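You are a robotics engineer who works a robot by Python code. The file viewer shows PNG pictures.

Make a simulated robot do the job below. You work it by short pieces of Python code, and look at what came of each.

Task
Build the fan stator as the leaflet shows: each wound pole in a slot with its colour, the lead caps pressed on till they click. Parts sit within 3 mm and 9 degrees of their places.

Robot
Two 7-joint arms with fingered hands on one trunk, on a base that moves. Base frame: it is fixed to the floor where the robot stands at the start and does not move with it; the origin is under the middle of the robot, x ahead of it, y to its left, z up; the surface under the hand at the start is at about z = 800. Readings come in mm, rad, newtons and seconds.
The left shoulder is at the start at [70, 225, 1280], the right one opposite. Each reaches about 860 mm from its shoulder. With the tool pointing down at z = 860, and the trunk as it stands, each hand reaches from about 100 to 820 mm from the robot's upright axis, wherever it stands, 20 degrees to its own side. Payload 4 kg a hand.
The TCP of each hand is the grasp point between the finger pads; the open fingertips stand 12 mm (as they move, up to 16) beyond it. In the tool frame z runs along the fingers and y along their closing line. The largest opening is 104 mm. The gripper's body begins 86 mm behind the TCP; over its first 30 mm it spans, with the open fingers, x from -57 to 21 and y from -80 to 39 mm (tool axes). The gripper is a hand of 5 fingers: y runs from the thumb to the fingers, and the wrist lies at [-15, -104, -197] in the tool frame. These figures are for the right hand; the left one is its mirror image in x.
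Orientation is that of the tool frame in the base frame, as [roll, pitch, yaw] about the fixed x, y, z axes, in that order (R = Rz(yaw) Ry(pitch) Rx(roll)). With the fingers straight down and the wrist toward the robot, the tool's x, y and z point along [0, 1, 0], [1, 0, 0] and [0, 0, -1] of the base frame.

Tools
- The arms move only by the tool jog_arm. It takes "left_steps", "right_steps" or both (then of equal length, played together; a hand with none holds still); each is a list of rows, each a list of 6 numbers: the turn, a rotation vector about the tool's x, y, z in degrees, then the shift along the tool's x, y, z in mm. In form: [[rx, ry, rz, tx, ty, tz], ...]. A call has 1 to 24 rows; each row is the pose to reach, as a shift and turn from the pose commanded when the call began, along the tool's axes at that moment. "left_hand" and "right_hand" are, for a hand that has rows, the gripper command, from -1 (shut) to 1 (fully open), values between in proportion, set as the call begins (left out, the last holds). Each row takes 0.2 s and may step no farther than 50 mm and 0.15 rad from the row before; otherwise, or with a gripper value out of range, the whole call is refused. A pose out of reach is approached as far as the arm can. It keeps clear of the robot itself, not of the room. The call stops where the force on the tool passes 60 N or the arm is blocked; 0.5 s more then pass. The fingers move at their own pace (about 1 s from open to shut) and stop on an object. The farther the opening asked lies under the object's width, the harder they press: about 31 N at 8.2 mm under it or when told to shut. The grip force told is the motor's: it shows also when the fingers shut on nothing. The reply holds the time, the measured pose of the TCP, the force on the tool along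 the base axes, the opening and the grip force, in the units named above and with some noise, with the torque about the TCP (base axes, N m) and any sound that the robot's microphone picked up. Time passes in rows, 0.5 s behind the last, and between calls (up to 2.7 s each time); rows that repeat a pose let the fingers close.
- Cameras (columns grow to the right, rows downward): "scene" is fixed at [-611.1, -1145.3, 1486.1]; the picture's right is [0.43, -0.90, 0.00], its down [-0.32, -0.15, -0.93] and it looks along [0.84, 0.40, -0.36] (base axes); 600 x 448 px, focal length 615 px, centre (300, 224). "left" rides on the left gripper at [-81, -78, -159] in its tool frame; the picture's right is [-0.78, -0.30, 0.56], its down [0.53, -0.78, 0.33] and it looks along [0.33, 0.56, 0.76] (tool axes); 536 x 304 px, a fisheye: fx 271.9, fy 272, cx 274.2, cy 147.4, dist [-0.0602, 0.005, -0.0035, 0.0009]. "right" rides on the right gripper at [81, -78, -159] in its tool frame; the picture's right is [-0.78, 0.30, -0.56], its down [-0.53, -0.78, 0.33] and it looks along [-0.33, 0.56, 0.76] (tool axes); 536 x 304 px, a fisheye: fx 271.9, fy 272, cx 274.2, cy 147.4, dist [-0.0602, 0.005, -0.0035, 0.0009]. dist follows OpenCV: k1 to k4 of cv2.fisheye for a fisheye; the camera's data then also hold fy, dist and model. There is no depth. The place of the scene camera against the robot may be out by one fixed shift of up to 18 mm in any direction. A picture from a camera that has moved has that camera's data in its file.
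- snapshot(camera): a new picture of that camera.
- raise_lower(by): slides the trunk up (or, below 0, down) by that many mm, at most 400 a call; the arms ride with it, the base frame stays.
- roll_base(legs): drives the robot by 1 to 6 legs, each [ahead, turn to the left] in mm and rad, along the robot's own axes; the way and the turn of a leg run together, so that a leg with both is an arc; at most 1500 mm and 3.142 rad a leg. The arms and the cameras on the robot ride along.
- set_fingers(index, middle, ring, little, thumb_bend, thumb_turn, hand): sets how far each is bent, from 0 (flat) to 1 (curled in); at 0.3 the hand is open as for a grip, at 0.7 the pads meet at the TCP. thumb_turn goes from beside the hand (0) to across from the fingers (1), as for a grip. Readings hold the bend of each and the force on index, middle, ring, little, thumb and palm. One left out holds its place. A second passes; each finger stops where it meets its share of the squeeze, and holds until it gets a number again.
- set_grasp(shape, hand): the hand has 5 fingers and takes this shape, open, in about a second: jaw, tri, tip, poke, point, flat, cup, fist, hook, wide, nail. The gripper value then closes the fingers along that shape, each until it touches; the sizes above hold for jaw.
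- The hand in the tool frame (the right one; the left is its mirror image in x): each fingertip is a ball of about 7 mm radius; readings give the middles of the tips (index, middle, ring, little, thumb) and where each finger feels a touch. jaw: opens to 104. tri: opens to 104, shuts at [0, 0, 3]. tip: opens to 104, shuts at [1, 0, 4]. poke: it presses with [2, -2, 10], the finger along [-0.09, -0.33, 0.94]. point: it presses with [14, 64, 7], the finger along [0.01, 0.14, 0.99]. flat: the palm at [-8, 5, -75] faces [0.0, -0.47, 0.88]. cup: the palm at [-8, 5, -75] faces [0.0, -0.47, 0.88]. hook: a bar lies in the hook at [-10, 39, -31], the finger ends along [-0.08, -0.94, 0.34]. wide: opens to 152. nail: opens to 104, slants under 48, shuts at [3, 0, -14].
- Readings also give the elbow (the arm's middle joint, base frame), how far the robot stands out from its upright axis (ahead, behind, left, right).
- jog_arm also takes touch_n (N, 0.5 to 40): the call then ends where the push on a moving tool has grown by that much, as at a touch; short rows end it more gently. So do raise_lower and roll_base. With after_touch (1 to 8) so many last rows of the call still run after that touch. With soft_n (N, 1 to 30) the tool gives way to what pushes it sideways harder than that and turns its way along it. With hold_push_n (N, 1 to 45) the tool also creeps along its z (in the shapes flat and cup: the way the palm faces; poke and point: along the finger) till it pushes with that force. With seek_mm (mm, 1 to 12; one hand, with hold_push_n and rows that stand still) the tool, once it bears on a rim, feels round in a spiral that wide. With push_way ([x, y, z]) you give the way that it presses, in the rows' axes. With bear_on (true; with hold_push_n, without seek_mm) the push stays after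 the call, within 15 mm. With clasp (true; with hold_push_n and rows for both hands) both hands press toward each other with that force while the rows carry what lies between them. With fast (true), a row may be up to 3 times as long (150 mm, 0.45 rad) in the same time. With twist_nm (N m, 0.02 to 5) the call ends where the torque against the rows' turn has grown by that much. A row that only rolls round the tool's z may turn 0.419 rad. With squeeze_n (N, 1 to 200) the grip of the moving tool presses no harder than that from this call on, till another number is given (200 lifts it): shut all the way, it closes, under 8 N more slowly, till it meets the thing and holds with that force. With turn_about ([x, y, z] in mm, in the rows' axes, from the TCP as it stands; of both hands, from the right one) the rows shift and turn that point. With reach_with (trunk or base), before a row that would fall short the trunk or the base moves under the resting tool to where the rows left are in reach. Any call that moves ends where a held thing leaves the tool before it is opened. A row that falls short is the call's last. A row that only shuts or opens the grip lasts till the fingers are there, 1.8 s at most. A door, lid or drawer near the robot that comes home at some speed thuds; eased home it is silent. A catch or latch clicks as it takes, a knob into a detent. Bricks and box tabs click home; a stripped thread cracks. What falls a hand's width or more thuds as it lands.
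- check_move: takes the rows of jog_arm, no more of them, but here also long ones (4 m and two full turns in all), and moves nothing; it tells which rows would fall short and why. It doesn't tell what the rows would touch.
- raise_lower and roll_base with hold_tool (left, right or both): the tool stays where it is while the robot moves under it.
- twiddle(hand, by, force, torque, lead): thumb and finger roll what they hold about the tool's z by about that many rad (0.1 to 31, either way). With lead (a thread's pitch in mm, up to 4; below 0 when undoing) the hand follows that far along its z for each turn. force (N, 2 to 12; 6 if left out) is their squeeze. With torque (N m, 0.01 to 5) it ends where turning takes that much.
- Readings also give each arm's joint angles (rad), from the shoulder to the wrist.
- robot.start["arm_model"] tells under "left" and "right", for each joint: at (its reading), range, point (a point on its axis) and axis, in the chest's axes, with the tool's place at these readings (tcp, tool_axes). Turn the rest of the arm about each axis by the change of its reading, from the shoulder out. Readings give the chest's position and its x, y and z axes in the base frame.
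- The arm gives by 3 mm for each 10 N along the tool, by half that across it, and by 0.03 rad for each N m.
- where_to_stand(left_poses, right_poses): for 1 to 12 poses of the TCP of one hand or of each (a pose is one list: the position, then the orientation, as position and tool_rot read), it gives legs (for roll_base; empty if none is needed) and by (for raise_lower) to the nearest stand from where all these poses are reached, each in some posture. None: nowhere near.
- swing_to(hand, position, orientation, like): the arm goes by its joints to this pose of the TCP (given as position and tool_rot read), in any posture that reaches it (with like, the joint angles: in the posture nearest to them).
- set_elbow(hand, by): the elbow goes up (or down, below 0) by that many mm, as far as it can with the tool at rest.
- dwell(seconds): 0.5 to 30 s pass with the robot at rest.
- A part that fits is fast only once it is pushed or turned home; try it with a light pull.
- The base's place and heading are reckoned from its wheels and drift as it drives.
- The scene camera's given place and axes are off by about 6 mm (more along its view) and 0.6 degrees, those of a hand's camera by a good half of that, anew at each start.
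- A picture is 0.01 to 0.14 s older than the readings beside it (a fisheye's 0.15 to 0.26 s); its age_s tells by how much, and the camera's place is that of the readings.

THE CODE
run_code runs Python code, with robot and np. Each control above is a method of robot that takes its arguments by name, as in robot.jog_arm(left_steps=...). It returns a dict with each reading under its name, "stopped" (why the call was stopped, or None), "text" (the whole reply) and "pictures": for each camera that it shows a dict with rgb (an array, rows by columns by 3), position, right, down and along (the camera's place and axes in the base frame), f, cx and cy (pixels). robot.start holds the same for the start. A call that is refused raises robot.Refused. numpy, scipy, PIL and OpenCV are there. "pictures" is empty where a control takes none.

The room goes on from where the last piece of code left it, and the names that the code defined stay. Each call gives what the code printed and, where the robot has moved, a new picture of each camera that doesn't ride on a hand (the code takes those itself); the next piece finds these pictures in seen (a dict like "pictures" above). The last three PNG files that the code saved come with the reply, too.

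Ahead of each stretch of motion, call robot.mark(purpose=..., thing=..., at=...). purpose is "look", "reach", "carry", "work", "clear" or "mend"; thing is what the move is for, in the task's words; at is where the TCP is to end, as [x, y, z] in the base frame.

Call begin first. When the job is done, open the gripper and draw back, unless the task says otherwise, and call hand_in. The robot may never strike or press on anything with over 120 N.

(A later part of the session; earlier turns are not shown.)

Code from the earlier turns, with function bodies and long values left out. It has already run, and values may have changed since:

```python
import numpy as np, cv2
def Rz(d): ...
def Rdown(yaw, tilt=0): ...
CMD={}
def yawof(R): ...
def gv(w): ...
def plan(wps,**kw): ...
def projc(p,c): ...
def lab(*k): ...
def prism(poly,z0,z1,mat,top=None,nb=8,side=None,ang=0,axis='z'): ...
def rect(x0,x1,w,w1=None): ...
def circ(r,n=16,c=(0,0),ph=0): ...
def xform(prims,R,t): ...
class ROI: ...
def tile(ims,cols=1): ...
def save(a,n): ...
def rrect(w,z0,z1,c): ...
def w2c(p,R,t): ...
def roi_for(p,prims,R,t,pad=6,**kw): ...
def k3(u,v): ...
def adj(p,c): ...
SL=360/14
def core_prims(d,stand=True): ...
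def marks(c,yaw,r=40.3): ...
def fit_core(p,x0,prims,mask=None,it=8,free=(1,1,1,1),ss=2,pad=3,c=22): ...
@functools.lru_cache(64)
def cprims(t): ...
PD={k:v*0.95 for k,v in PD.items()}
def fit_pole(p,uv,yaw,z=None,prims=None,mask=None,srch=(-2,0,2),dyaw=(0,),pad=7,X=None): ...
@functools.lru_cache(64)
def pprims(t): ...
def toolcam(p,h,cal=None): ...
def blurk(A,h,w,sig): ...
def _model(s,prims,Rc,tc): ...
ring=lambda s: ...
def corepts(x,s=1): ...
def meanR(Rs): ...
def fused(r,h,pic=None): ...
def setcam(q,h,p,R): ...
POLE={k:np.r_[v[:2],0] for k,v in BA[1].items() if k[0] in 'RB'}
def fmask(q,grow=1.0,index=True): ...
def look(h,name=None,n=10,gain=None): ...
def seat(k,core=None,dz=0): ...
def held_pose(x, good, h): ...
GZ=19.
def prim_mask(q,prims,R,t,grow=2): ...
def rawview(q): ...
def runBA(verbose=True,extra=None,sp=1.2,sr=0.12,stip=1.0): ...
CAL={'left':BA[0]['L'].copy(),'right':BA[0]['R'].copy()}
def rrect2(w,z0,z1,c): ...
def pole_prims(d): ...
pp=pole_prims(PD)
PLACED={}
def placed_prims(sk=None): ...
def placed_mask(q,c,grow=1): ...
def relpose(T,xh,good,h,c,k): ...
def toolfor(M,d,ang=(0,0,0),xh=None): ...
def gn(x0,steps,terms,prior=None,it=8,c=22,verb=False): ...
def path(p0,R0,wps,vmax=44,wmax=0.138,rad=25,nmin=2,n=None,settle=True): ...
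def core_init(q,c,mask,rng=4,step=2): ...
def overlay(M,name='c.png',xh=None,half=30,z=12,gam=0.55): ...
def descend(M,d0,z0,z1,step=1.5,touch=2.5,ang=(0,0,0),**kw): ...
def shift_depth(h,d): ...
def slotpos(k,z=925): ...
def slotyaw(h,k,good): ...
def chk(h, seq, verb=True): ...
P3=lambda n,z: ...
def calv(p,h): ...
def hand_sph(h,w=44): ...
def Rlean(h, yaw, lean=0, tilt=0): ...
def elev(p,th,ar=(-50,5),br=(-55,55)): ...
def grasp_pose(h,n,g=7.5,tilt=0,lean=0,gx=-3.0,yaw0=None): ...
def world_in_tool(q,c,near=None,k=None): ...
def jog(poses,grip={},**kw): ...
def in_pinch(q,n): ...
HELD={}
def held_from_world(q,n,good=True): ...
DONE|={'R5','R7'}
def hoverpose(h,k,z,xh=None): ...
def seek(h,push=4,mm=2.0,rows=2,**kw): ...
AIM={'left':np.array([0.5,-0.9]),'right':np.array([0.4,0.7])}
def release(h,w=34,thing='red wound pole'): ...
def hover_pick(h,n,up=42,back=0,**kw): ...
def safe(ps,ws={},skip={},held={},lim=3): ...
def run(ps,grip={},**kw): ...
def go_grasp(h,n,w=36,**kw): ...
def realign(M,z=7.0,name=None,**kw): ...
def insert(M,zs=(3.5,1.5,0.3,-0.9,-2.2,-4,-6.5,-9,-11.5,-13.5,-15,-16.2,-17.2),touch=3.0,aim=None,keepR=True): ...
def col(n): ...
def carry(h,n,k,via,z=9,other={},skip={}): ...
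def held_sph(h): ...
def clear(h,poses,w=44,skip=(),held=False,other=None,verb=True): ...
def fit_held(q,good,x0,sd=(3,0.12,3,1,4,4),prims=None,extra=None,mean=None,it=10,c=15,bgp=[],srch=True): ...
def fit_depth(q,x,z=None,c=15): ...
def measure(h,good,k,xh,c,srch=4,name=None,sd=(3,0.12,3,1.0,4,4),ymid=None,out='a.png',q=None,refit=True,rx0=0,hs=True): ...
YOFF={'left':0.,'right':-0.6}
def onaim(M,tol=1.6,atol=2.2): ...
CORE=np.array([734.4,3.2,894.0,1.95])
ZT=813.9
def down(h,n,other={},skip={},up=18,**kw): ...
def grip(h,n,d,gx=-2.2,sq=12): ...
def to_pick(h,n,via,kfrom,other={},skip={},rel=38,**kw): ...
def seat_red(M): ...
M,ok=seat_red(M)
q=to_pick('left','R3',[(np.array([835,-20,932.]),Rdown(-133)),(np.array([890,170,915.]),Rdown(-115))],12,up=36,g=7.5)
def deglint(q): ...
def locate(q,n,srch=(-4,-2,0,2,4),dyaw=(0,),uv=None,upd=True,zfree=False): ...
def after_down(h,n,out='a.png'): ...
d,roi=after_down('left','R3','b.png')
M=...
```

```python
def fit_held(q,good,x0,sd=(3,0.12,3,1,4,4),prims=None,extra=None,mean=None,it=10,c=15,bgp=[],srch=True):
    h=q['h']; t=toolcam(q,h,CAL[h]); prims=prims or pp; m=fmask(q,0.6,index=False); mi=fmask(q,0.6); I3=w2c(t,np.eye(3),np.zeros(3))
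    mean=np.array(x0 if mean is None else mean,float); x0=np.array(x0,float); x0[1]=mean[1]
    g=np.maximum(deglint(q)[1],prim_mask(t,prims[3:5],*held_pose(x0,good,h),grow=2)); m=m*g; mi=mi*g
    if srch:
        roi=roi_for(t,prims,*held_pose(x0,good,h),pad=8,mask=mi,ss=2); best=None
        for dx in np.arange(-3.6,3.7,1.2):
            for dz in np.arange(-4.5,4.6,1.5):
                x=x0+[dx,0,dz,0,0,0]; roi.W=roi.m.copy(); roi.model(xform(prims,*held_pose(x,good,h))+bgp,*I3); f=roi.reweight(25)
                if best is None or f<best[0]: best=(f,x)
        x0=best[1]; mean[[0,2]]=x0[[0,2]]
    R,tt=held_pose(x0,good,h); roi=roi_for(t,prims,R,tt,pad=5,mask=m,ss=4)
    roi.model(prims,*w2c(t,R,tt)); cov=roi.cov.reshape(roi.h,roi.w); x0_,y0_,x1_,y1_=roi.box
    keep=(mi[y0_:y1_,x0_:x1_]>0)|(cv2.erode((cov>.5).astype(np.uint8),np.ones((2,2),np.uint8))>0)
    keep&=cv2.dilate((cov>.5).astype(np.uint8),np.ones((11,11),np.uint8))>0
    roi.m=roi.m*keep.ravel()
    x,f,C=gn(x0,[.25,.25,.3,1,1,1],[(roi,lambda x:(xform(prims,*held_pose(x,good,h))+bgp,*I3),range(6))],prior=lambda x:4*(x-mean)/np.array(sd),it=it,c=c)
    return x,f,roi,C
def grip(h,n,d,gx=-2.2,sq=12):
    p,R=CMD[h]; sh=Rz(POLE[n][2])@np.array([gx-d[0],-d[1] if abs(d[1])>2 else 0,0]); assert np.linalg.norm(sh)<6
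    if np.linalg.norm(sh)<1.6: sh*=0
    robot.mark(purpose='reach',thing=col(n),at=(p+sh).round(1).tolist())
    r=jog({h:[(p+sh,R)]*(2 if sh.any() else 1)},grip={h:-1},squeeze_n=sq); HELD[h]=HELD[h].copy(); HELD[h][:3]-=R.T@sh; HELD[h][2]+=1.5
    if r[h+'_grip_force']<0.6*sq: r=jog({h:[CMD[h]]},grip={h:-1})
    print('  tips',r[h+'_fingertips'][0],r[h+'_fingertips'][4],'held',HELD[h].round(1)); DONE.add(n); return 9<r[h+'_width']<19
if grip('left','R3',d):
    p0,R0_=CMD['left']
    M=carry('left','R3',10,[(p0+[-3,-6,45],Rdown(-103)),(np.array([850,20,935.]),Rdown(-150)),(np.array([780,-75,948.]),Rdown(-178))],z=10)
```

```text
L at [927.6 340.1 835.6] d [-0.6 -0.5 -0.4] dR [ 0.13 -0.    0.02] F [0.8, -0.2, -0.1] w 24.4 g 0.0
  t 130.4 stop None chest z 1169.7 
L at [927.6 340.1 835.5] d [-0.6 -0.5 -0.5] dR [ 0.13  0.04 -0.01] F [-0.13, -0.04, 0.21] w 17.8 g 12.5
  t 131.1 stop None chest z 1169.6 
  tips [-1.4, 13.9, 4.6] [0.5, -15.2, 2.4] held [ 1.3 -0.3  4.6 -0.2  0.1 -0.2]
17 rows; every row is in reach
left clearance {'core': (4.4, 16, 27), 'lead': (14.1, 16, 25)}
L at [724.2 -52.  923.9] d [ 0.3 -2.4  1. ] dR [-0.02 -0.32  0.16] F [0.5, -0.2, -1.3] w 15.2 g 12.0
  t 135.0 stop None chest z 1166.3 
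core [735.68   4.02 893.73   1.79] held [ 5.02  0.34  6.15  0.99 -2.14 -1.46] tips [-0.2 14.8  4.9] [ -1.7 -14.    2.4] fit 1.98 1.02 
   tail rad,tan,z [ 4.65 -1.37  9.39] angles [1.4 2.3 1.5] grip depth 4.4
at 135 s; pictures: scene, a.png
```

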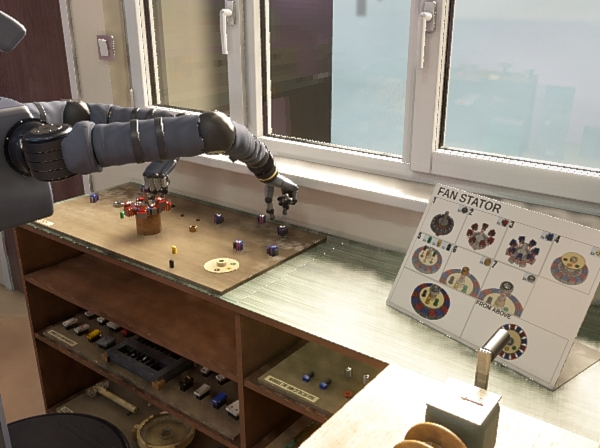

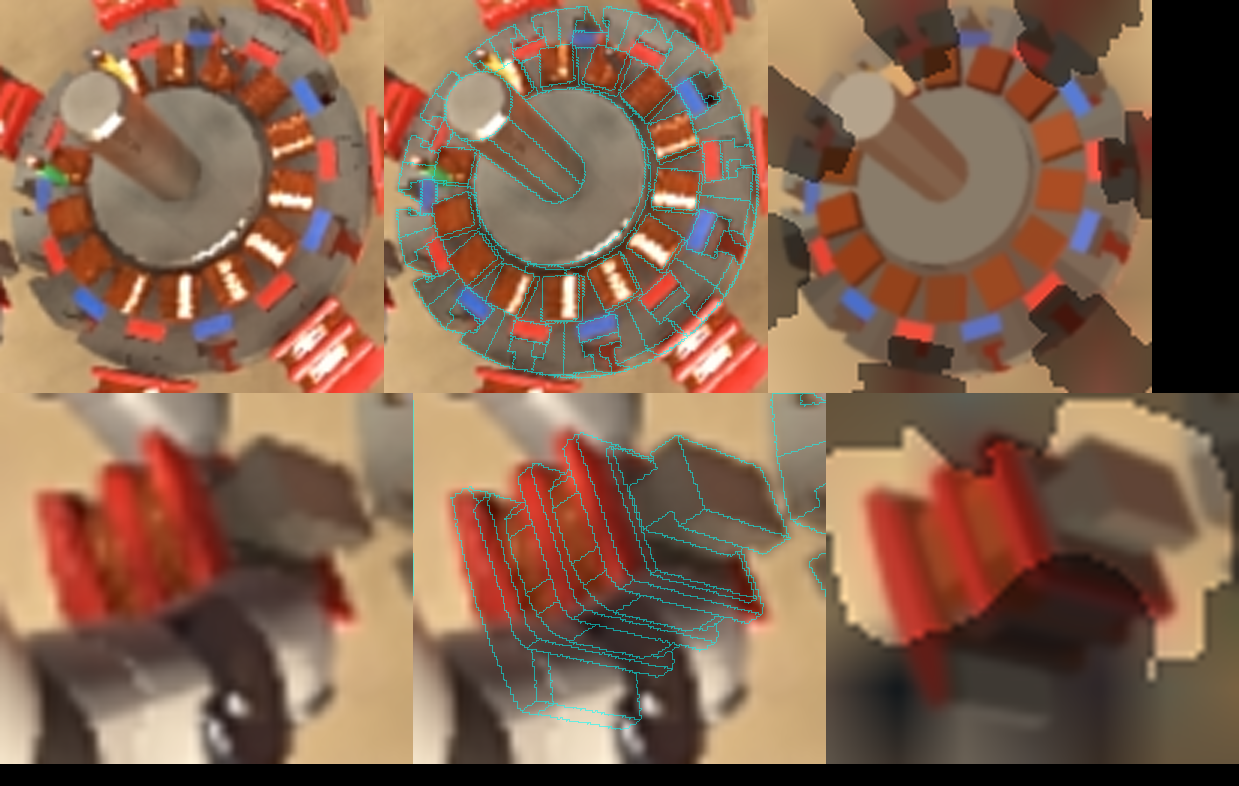

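```python
import inspect
M,ok=seat_red(M); print(ok)
```

```text
L at [727.  -45.1 919.8] d [ 1.2  0.3 -0.2] dR [ 0.06 -0.04  0.15] F [0.3, -0.1, -1.3] w 15.2 g 11.8
  t 135.9 stop None chest z 1166.3 
core [736.21   4.01 893.1    1.83] held [ 5.02  0.25  6.15  0.99 -2.14 -1.46] tips [-0.2 14.8  4.9] [ -0.4 -14.3   2.7] fit 2.16 1.11 
   tail rad,tan,z [ 0.55 -0.95  6.42] angles [0.  0.  0.1] grip depth 4.6
L at [726.1 -46.3 896.7] d [-0.2 -1.   0.6] dR [ 0.08 -0.09  0.09] F [-0.1, -0.1, 2.3] w 15.5 g 11.7
  t 139.4 stop stopped in row 13 (left hand): the force on the tool changed by as much as was asked; the commanded pose now l chest z 1164.4 
  tail z about -16.6 torque [0.03, -0.05, -0.01] tips [-0.2, 14.8, 4.9] [-0.4, -14.3, 2.7]
core [736.87   3.37 893.86   1.68] held [ 5.4   0.24  5.88  1.43 -2.8   0.11] tips [-0.2 14.8  4.9] [ -0.4 -14.3   2.7] fit 2.33 0.94 
   tail rad,tan,z [  1.08  -1.03 -16.99] angles [ 0.5  0.7 -1.3] grip depth 4.9
True
at 139 s; pictures: scene, b.png, a.png, c.png
```

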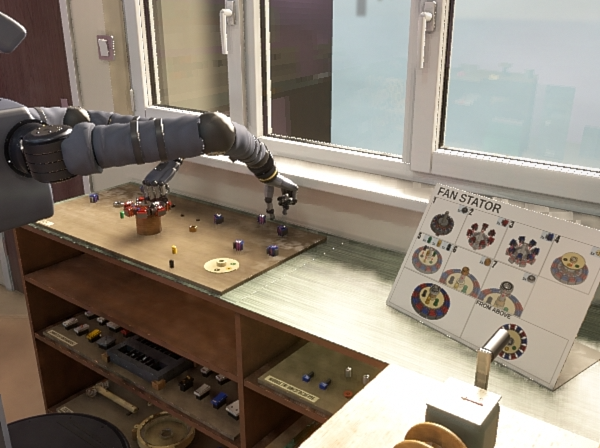

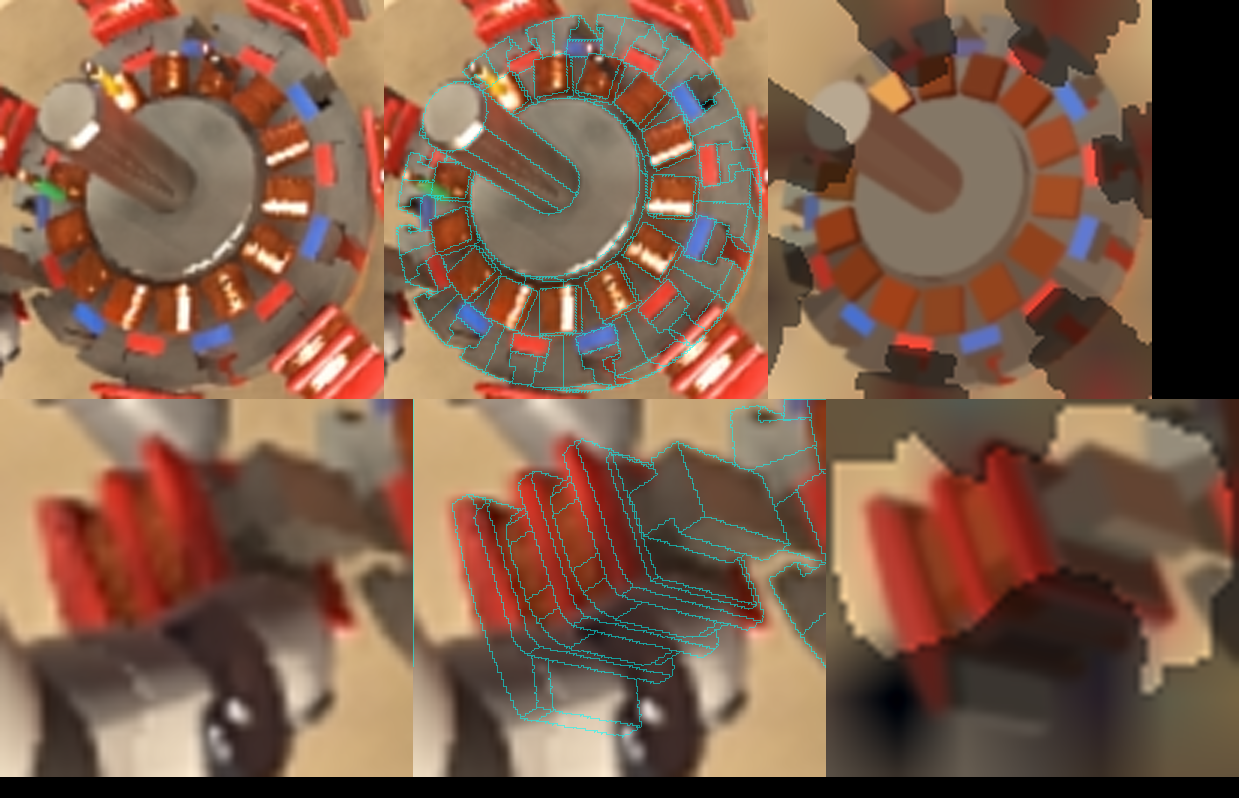

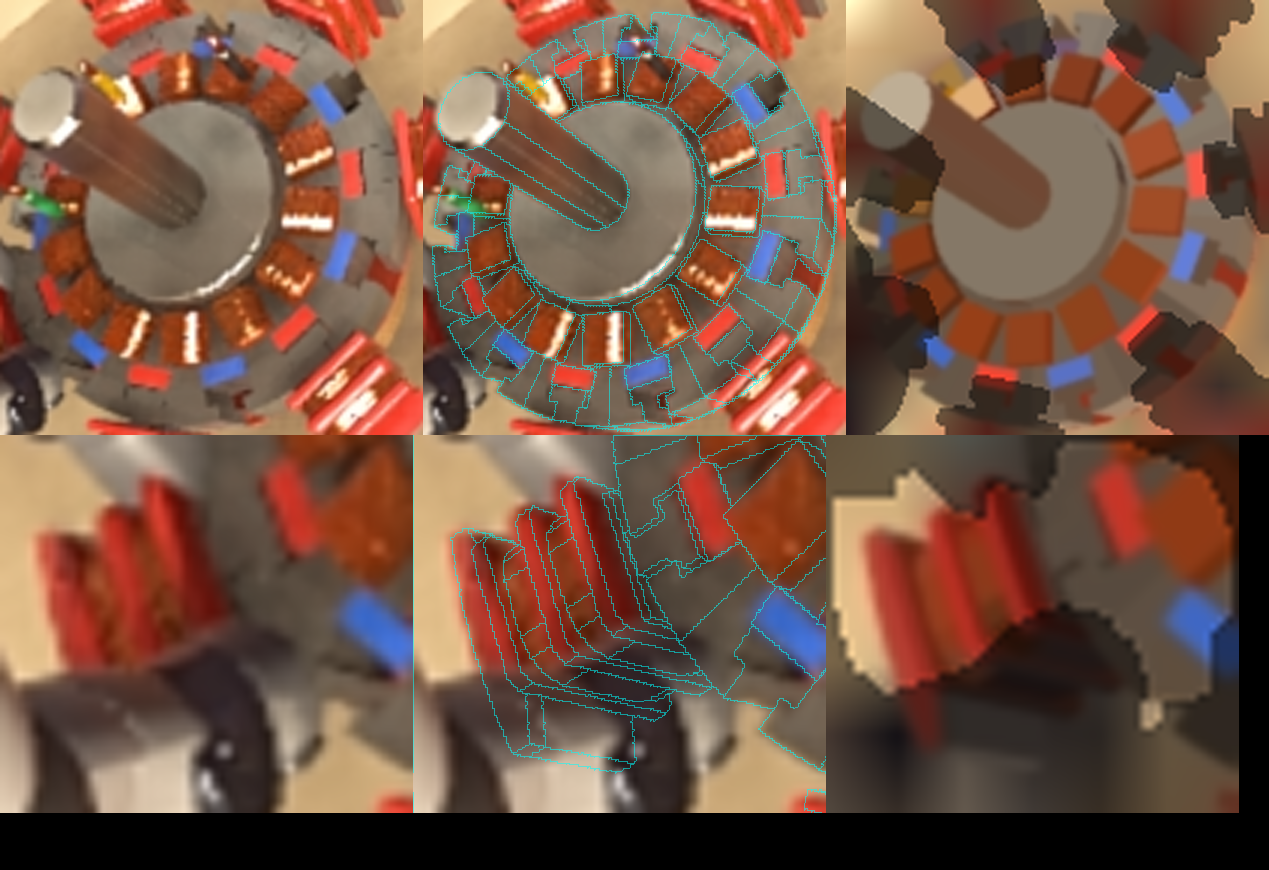

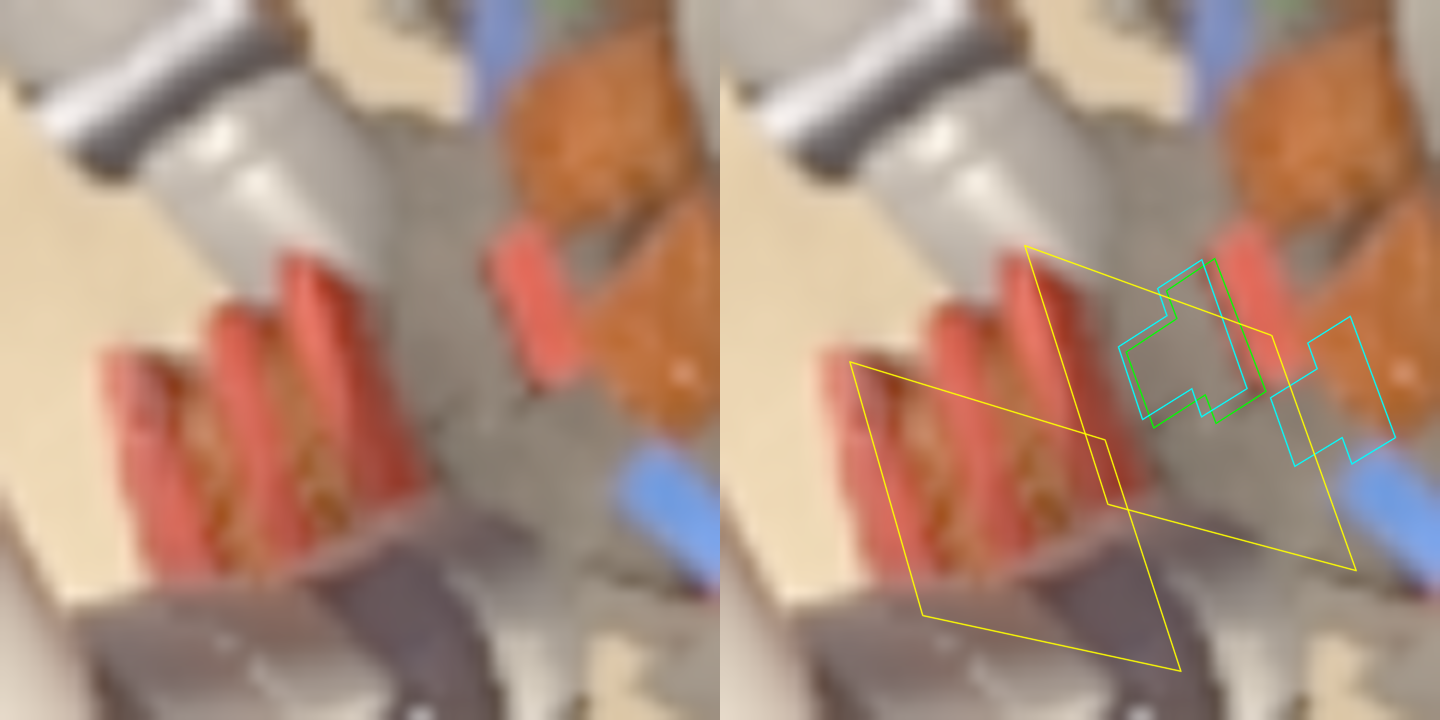

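```python
PLACED[10]=0.
q=look('right','RpB5b'); roi=locate(q,'B5'); save(roi.view(6),'a.png'); save(np.clip(cv2.resize(q['rgb'],None,fx=2,fy=2),0,255).astype(np.uint8),'b.png')
print(CMD['right'][0],yawof(CMD['right'][1]),DONE)
```

```text
B5 [ 876.6 -371.  -105.3] moved [ 0.4 -2.9 -0.6] fit 0.41
[ 870.45977024 -364.25139235  881.46951512] -14.64136834692786 {'R7', 'R3', 'R6', 'R4', 'R5', 'R2', 'R1'}
at 139 s; pictures: a.png, b.png
```

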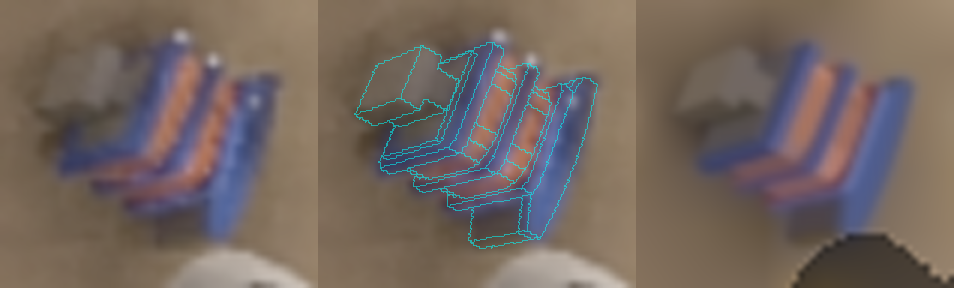

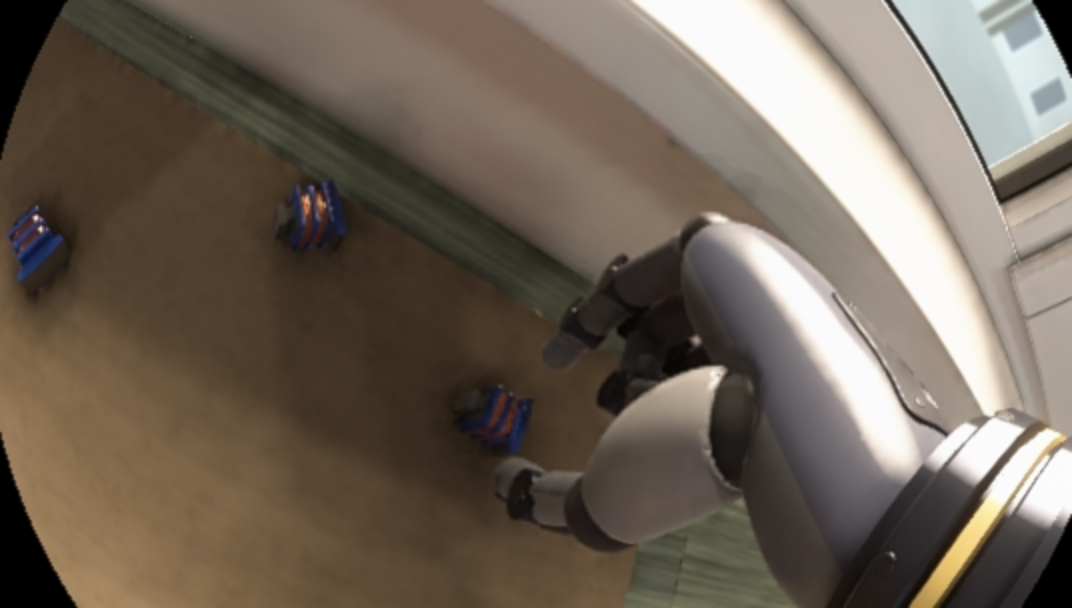

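```python
GB=6.0
g=grasp_pose('right','B5',g=GB,gx=-2.2)
via=[(np.array([715,-30,985.]),Rdown(-178)),(np.array([760,130,990.]),Rdown(-135)),(np.array([840,300,920.]),Rdown(-88))]
q=to_pick('left','B1',via,10,other={'right':[(g[0]+[0,0,18],g[1]),g]},skip={'right':('B5',)},rel=36,g=GB)
if q is not None: d,roi=after_down('right','B5','b.png'); save(np.clip(cv2.resize(q['rgb'],None,fx=2,fy=2),0,255).astype(np.uint8),'c.png')
```

```text
18 rows; every row is in reach
left clearance {'core': (5.5, 0, 0), 'k12': (7.6, 0, 15), 'k8': (8.2, 0, 0)}
right clearance {'table': (13.0, 17, 0), 'sill': (28.8, 9, 11)}
L at [726.  -45.5 897.2] d [-0.   0.7  0.6] dR [ 0.01 -0.   -0.06] F [0.09, -0.38, 0.53] w 37.7 g 0.1
  t 140.9 stop None chest z 1164.5 
L at [868.7 352.3 880.4] d [1.9 2.2 0.8] dR [-0.14  0.41 -0.15] F [-0.3, 0.3, -0.4] w 37.7 g 0.0
R at [ 876.9 -368.5  836. ] d [-1.7  1.4 -1.5] dR [0.1  0.15 0.06] F [-0.2, 0.1, 0.8] w 36.1 g 0.0
  t 144.9 stop None chest z 1164.7 
B1 [868.5 351.2  15.2] moved [ 0.8 -0.8  0.6] fit 0.52
B5 [ 875.2 -371.3 -104.2] moved [-1.4 -0.3  1. ] fit 0.52
  pinch at pole x -3.3 y 0.6, 6.4 under its top; yaw off -1.0
at 145 s; pictures: scene, a.png, b.png, c.png
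```

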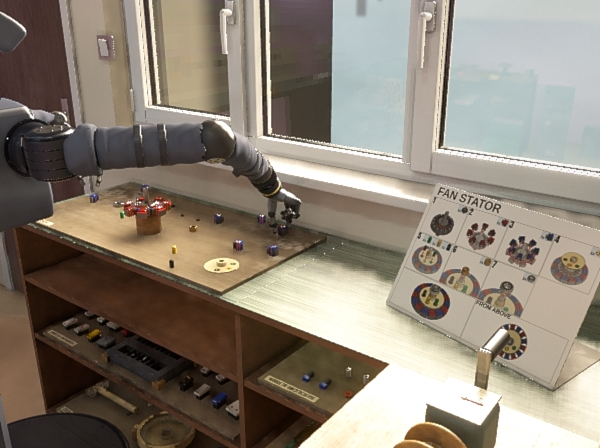

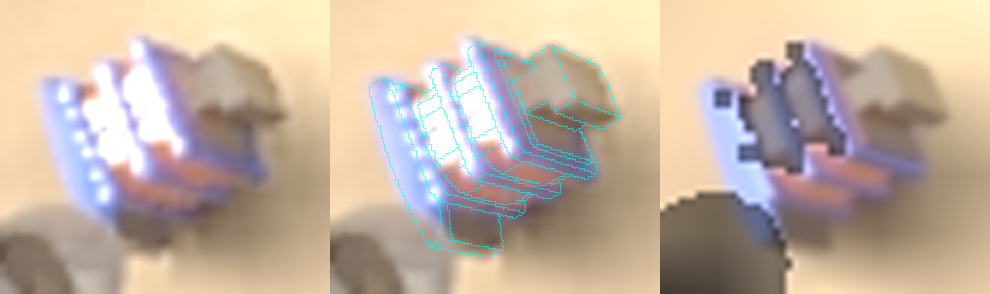

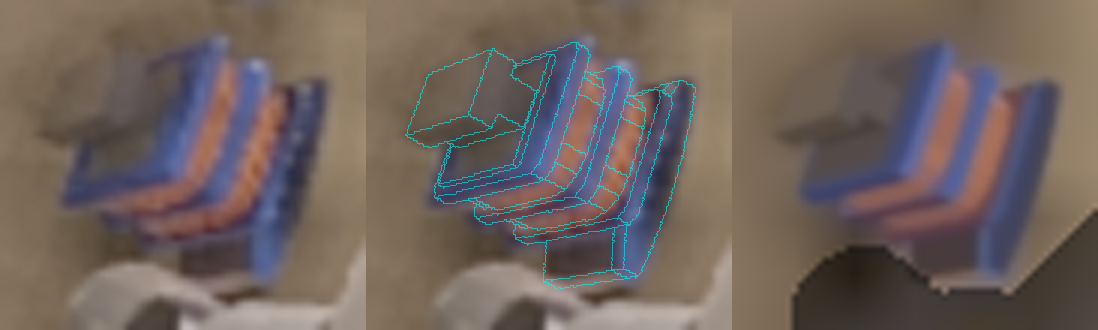

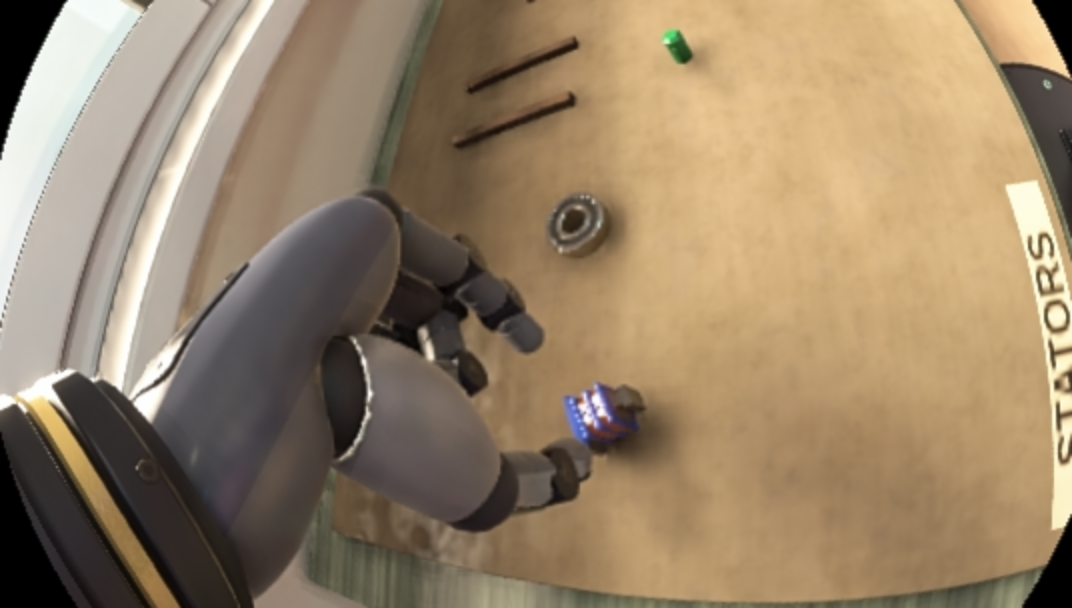

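```python
ok=grip('right','B5',d); print(ok)
if ok:
    gl=grasp_pose('left','B1',g=GB,gx=-2.2); p0,R0=CMD['right']
    via=[(p0+[-3,3,45],R0),(np.array([790,-220,950.]),Rdown(-26))]
    M=carry('right','B5',9,via,z=10,other={'left':[(gl[0]+[0,0,18],gl[1]),gl]},skip={'left':('B1',),'right':(8,10)})
    if M: overlay(M); dl,roi=after_down('left','B1','b.png')
```

```text
R at [ 877.2 -368.1  835.3] d [-0.8  1.1 -1.7] dR [0.05 0.02 0.01] F [-0.27, 0.1, 0.1] w 12.9 g 12.6
  t 146.6 stop None chest z 1164.7 
  tips [1.1, 11.8, 4.4] [-0.4, -16.1, 2.8] held [-2.7 -2.2  5.6 -0.1 -0.  -1. ]
True
13 rows; every row is in reach
right clearance {'core': (4.4, 12, 27), 'lead': (5.9, 12, 26), 'sill': (29.7, 0, 11)}
left clearance {'table': (13.2, 12, 0)}
R at [705.7 -37.8 922.7] d [ 0.7  2.4 -1.2] dR [ 0.16  0.15 -0.12] F [-0.5, -0.4, -1.4] w 12.9 g 12.2
L at [869.2 349.6 838.1] d [1.5 0.4 0.5] dR [-0.01  0.02 -0.16] F [0.2, -0.4, -0.2] w 37.7 g 0.0
  t 149.5 stop None chest z 1166.8 
core [733.99   1.01 893.89   1.63] held [-1.52 -2.78  2.62  0.69  0.85 -2.18] tips [ 1.1 11.8  4.4] [ -0.4 -16.1   2.8] fit 2.13 1.38 
   tail rad,tan,z [-4.12 -2.31 12.89] angles [-0.9  0.9  1.5] grip depth 7.9
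B1 [870.  350.9  14.4] moved [ 1.5 -0.3 -0.8] fit 0.79
  pinch at pole x -3.1 y 0.8, 6.0 under its top; yaw off 0.7
at 150 s; pictures: scene, a.png, c.png, b.png
```

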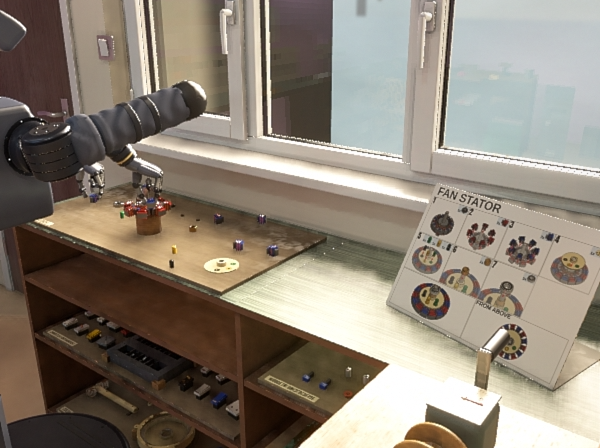

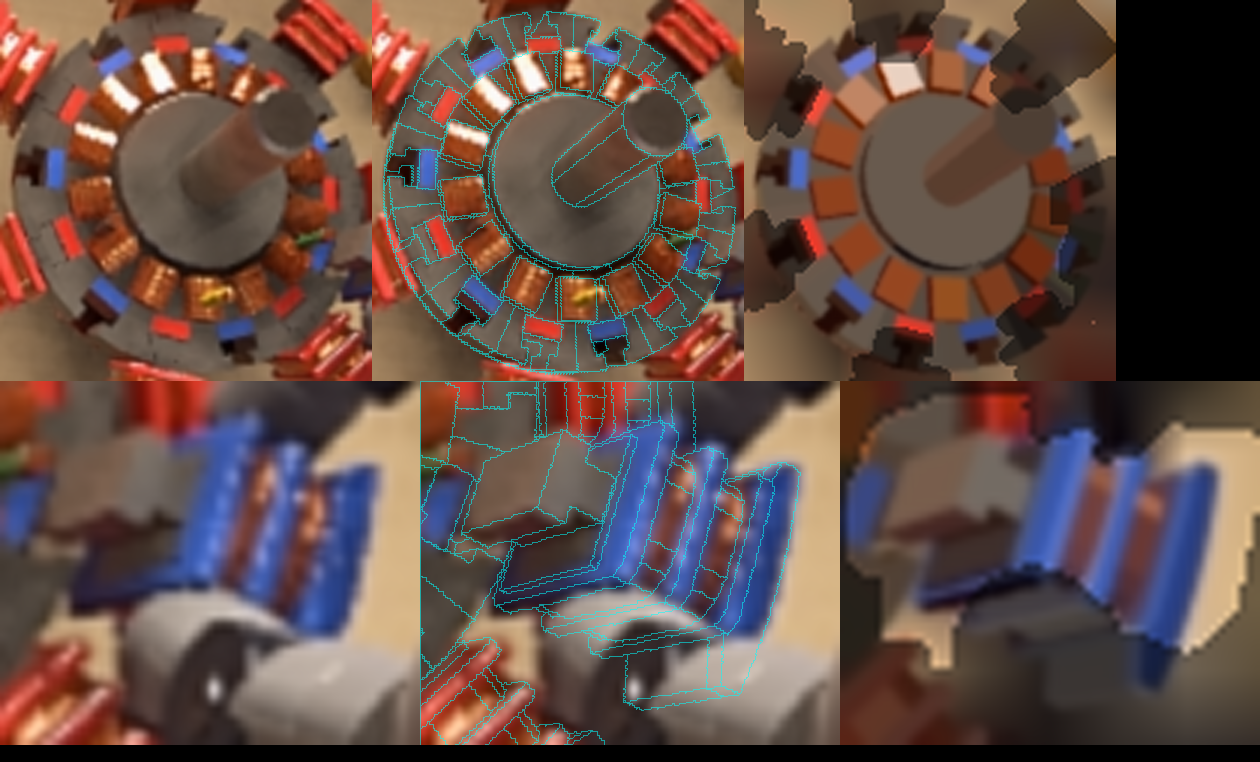

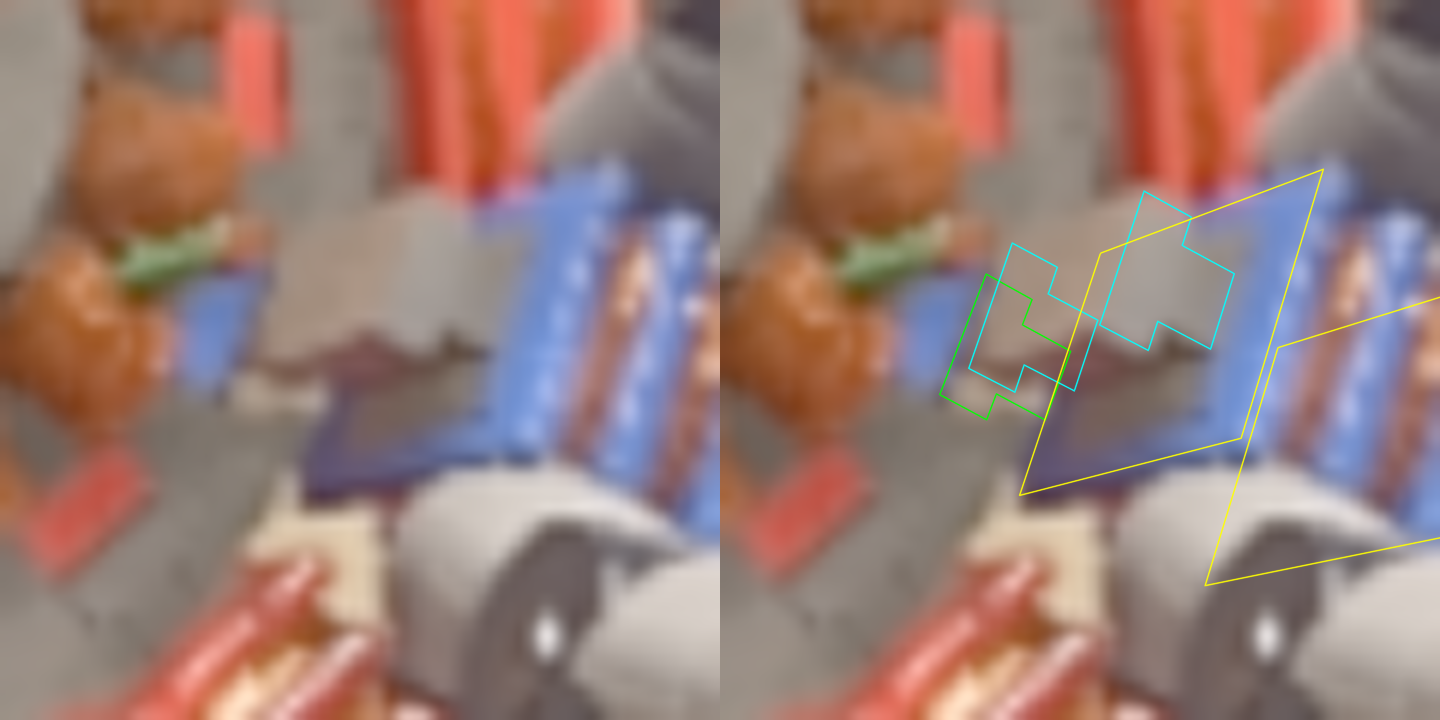

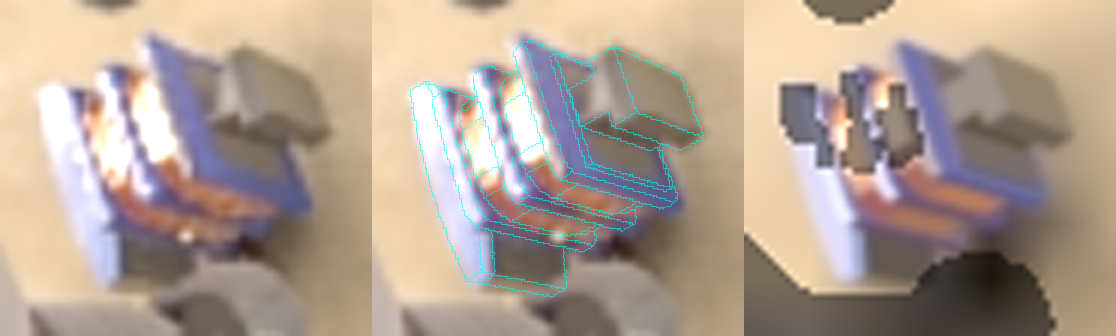

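```python
h='right'; HELD[h]=M['xh'].copy(); p0,R0=CMD[h]; out=Rz(CORE[3]+9*SL)@[1,0,0]
Rv=toolfor(M,np.array([0,0,0.]))[1]
spot=np.array([695,-140,836.0])
ps=plan({h:[(p0+14*out+[0,0,8],R0),(np.array([695,-125,925.]),Rv),(spot+[0,0,35],Rv),(spot+[0,0,7],Rv)]},rad=14)
print(safe(ps,held={h:True},skip={h:(8,10)}))
```

```text
6 rows; every row is in reach
right clearance {'core': (13.7, 0, 24), 'lead': (14.3, 0, 26)}
True
at 150 s; pictures: scene
```

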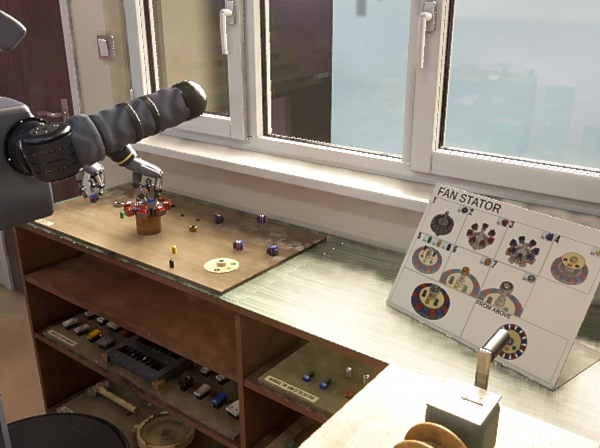

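```python
robot.mark(purpose='mend',thing='blue wound pole',at=spot.tolist())
r=run(ps); q=look('right'); print(CMD[h][0])
p,R=CMD[h]
r=jog({h:[(np.r_[p[:2],z],R) for z in (840,838,836.5,835,833.5,832,830.5)]},touch_n=2.5)
q=look('right','Rset'); POLE['B5']=np.r_[(q['T'][0]+q['T'][1]@held_pose(HELD[h],True,h)[1])[:2],CORE[3]+9*SL-360]
d,roi=after_down('right','B5','a.png')
```

```text
R at [ 695.  -140.   842.8] d [ 0.  -0.  -0.2] dR [-0.15  0.01  0.01] F [0.4, -0.6, -0.4] w 11.6 g 11.8
  t 151.0 stop None chest z 1166.8 
[ 694.94082364 -140.01201665  843.05091437]
R at [ 695.3 -140.1  835.6] d [ 0.4 -0.1  5.1] dR [-0.04  0.02  0.01] F [0.6, 0.8, 0.4] w 11.5 g 11.4
  t 152.8 stop stopped in row 6 (right hand): the force on the tool changed by as much as was asked; the commanded pose now l chest z 1167.0 
B5 [ 692.4 -139.6 -127.6] moved [ 0.3  0.  -1. ] fit 1.1
  pinch at pole x -1.9 y 1.0, 7.8 under its top; yaw off -1.5
at 153 s; pictures: scene, a.png
```

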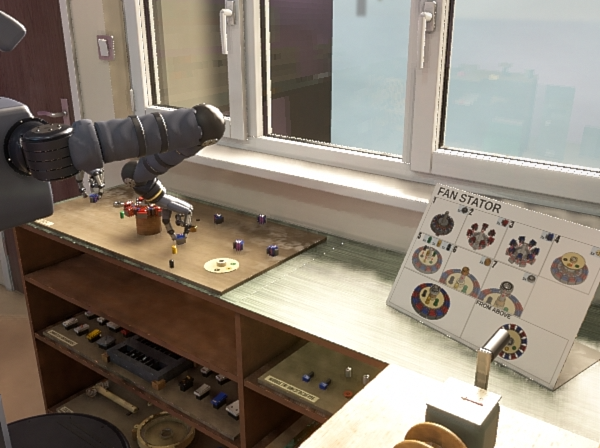

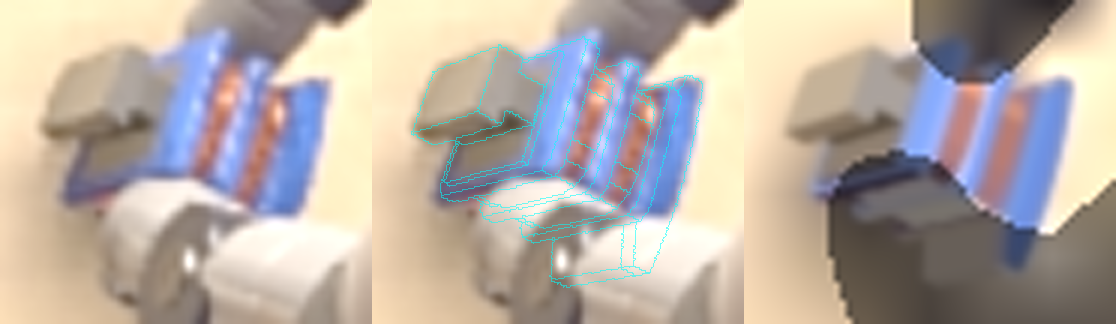

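```python
def gripcheck(h,out=None,hs=True):
    q=look(h); tips=np.array(q['r'][h+'_fingertips']); xh=HELD[h].copy(); mean=xh.copy(); mean[1]=(tips[0,1]+tips[4,1])/2+YOFF[h]
    x2,f2,rh,C=fit_held(q,True,xh,sd=(3,.12,3,2,4,4),mean=mean,bgp=None,srch=hs); HELD[h]=x2
    dep=(tips[0,2]+tips[4,2])/2-x2[2]+PD['H']-GZ
    print(h,'held',x2.round(2),'tips',tips[0],tips[4],'depth %.1f'%dep,'fit',round(f2/rh.m.sum(),2))
    if out: save(rh.view(6),out)
    return dep,rh
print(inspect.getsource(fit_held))
p,R=CMD['right']; pl,Rl=CMD['left']
robot.mark(purpose='mend',thing='blue wound pole',at=(p+[0,0,4]).round(1).tolist())
r=jog({'right':[(p,R)]},grip={'right':gv(24)})
sh=Rz(POLE['B5'][2])@np.array([-0.5,-1.0,0])+[0,0,4.0]
r=jog({'right':[(p+sh,R)]*2,'left':[(pl+[0,0,1.7],Rl)]*2})
r=jog({'right':[CMD['right']],'left':[CMD['left']]},grip={'right':-1,'left':-1},squeeze_n=12)
HELD['right'][2]+=4; HELD['left'][2]+=1.7; DONE.add('B1')
a=gripcheck('right','a.png'); b=gripcheck('left','b.png')
```

```text
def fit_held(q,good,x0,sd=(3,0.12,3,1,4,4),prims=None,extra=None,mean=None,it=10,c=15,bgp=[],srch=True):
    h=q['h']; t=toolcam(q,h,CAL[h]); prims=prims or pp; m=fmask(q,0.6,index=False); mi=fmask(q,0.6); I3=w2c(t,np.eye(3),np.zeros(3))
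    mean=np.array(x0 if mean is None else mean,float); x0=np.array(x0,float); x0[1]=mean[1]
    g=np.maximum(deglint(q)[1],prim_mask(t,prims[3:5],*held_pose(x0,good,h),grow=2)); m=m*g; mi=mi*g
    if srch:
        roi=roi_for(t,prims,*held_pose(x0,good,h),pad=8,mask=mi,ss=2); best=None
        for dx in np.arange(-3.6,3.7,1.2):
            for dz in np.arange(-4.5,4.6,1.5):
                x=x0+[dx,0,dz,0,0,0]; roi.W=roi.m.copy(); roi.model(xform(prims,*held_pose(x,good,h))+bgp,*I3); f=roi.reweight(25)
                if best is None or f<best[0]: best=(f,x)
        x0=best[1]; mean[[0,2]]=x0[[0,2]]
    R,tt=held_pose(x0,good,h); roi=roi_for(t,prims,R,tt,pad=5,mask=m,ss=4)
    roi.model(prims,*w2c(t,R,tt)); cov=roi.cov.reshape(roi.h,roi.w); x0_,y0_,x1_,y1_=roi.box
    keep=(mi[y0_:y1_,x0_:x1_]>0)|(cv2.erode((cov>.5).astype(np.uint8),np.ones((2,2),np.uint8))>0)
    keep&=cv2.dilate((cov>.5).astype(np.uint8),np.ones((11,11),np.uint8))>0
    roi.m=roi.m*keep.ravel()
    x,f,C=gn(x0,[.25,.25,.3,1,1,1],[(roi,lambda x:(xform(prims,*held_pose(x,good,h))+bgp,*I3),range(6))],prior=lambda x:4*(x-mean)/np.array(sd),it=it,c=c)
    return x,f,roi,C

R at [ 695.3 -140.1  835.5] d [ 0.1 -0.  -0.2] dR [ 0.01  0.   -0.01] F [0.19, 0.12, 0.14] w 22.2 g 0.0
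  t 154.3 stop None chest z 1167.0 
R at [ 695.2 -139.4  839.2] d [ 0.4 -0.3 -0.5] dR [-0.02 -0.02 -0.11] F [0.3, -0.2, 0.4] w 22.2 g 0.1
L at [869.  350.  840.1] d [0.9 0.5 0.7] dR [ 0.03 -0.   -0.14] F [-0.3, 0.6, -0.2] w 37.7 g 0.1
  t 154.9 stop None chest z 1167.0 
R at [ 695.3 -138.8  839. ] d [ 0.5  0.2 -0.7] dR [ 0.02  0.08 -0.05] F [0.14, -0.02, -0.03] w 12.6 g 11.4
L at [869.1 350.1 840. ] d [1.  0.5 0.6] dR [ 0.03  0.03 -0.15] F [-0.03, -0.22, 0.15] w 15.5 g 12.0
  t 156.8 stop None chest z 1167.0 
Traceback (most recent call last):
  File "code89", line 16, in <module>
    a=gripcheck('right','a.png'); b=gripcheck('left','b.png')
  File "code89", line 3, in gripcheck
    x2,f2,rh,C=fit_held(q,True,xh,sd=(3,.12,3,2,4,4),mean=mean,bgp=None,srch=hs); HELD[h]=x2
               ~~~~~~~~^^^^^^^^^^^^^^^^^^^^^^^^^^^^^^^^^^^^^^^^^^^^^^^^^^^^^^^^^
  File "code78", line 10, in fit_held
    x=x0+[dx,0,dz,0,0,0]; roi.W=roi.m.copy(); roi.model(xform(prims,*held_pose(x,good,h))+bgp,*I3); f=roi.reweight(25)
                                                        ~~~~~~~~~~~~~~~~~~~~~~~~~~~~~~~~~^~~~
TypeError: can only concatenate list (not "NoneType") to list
at 157 s; pictures: scene
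```

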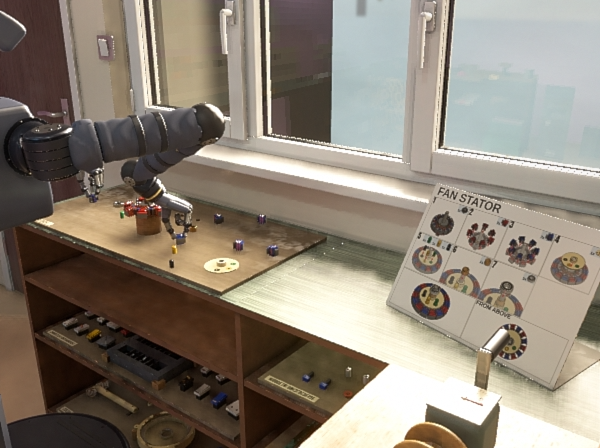

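```python
def gripcheck(h,out=None,hs=True):
    q=look(h); tips=np.array(q['r'][h+'_fingertips']); xh=HELD[h].copy(); mean=xh.copy(); mean[1]=(tips[0,1]+tips[4,1])/2+YOFF[h]
    x2,f2,rh,C=fit_held(q,True,xh,sd=(3,.12,3,2,4,4),mean=mean,bgp=[],srch=hs); HELD[h]=x2
    dep=(tips[0,2]+tips[4,2])/2-x2[2]+PD['H']-GZ
    print(h,'held',x2.round(2),'tips',tips[0],tips[4],'depth %.1f'%dep,'fit',round(f2/rh.m.sum(),2))
    if out: save(rh.view(6),out)
    return dep,rh
print(HELD)
a=gripcheck('right','a.png'); b=gripcheck('left','b.png')
```

```text
{'left': array([ 2.2090579 , -0.81153838,  6.44507464,  0.02467449,  0.00017975,  0.7061727 ]), 'right': array([-1.3784575 , -2.57750865,  6.80569862,  0.79016157,  0.99646012, -1.48197214])}
right held [-2.2  -2.38  5.97  0.32  2.76 -0.83] tips [ 0.2 12.8  4.3] [ -0.3 -16.3   3.3] depth 4.8 fit 1.04
left held [ 2.74 -1.5   8.29 -0.48 -0.99  3.86] tips [-1.1 12.8  4. ] [  0.2 -15.8   3.2] depth 2.2 fit 0.84
at 157 s; pictures: a.png, b.png
```

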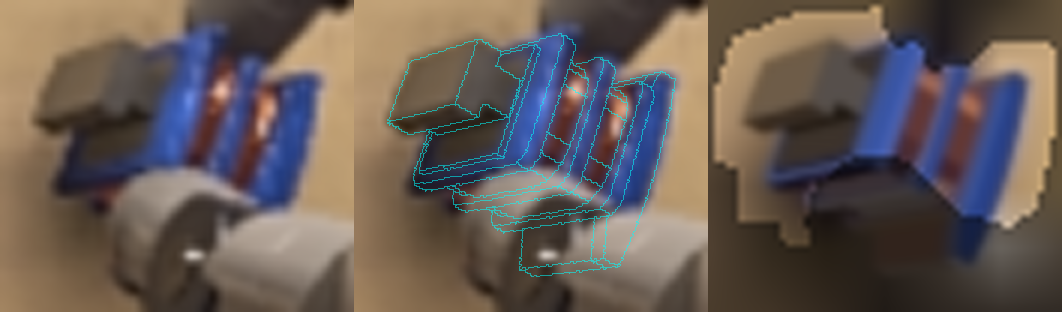

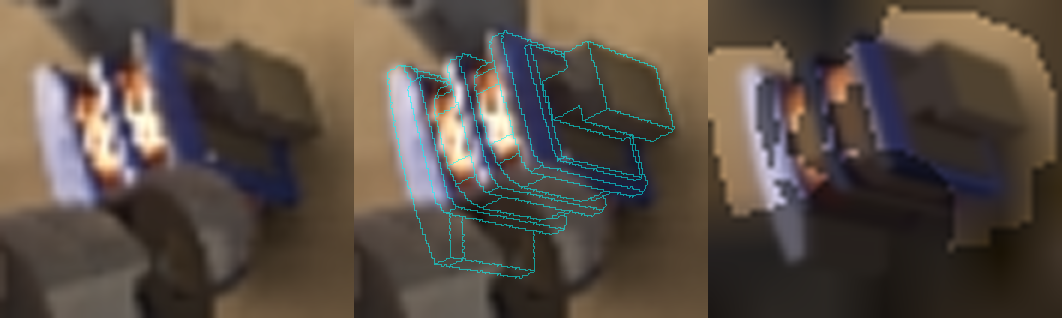

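```python
p0,R0=CMD['right']
M=carry('right','B5',9,[(p0+[0,0,40],R0),(np.array([695,-120,925.]),R0)],z=10,skip={'right':(8,10)})
if M:
    for i in range(2):
        if onaim(M,1.3,1.6) and M['d'][2]<11: break
        M=realign(M,6.0,hs=False,out='b.png')
    overlay(M)
```

```text
7 rows; every row is in reach
right clearance {'core': (4.4, 6, 27), 'lead': (5.9, 6, 26)}
R at [705.5 -40.6 924.3] d [ 0.6 -0.2  0.2] dR [ 0.02 -0.2  -0.07] F [0.3, 0.0, -0.4] w 12.6 g 11.9
  t 158.4 stop None chest z 1167.0 
core [734.32   3.61 893.18   1.52] held [-2.09 -2.39  5.86  0.75  2.86 -0.7 ] tips [ 0.2 12.8  4.3] [ -0.3 -16.3   3.3] fit 2.12 1.53 
   tail rad,tan,z [ 0.04  0.84 11.  ] angles [-0.3  0.2  0.2] grip depth 4.9
at 158 s; pictures: scene, a.png, c.png
```

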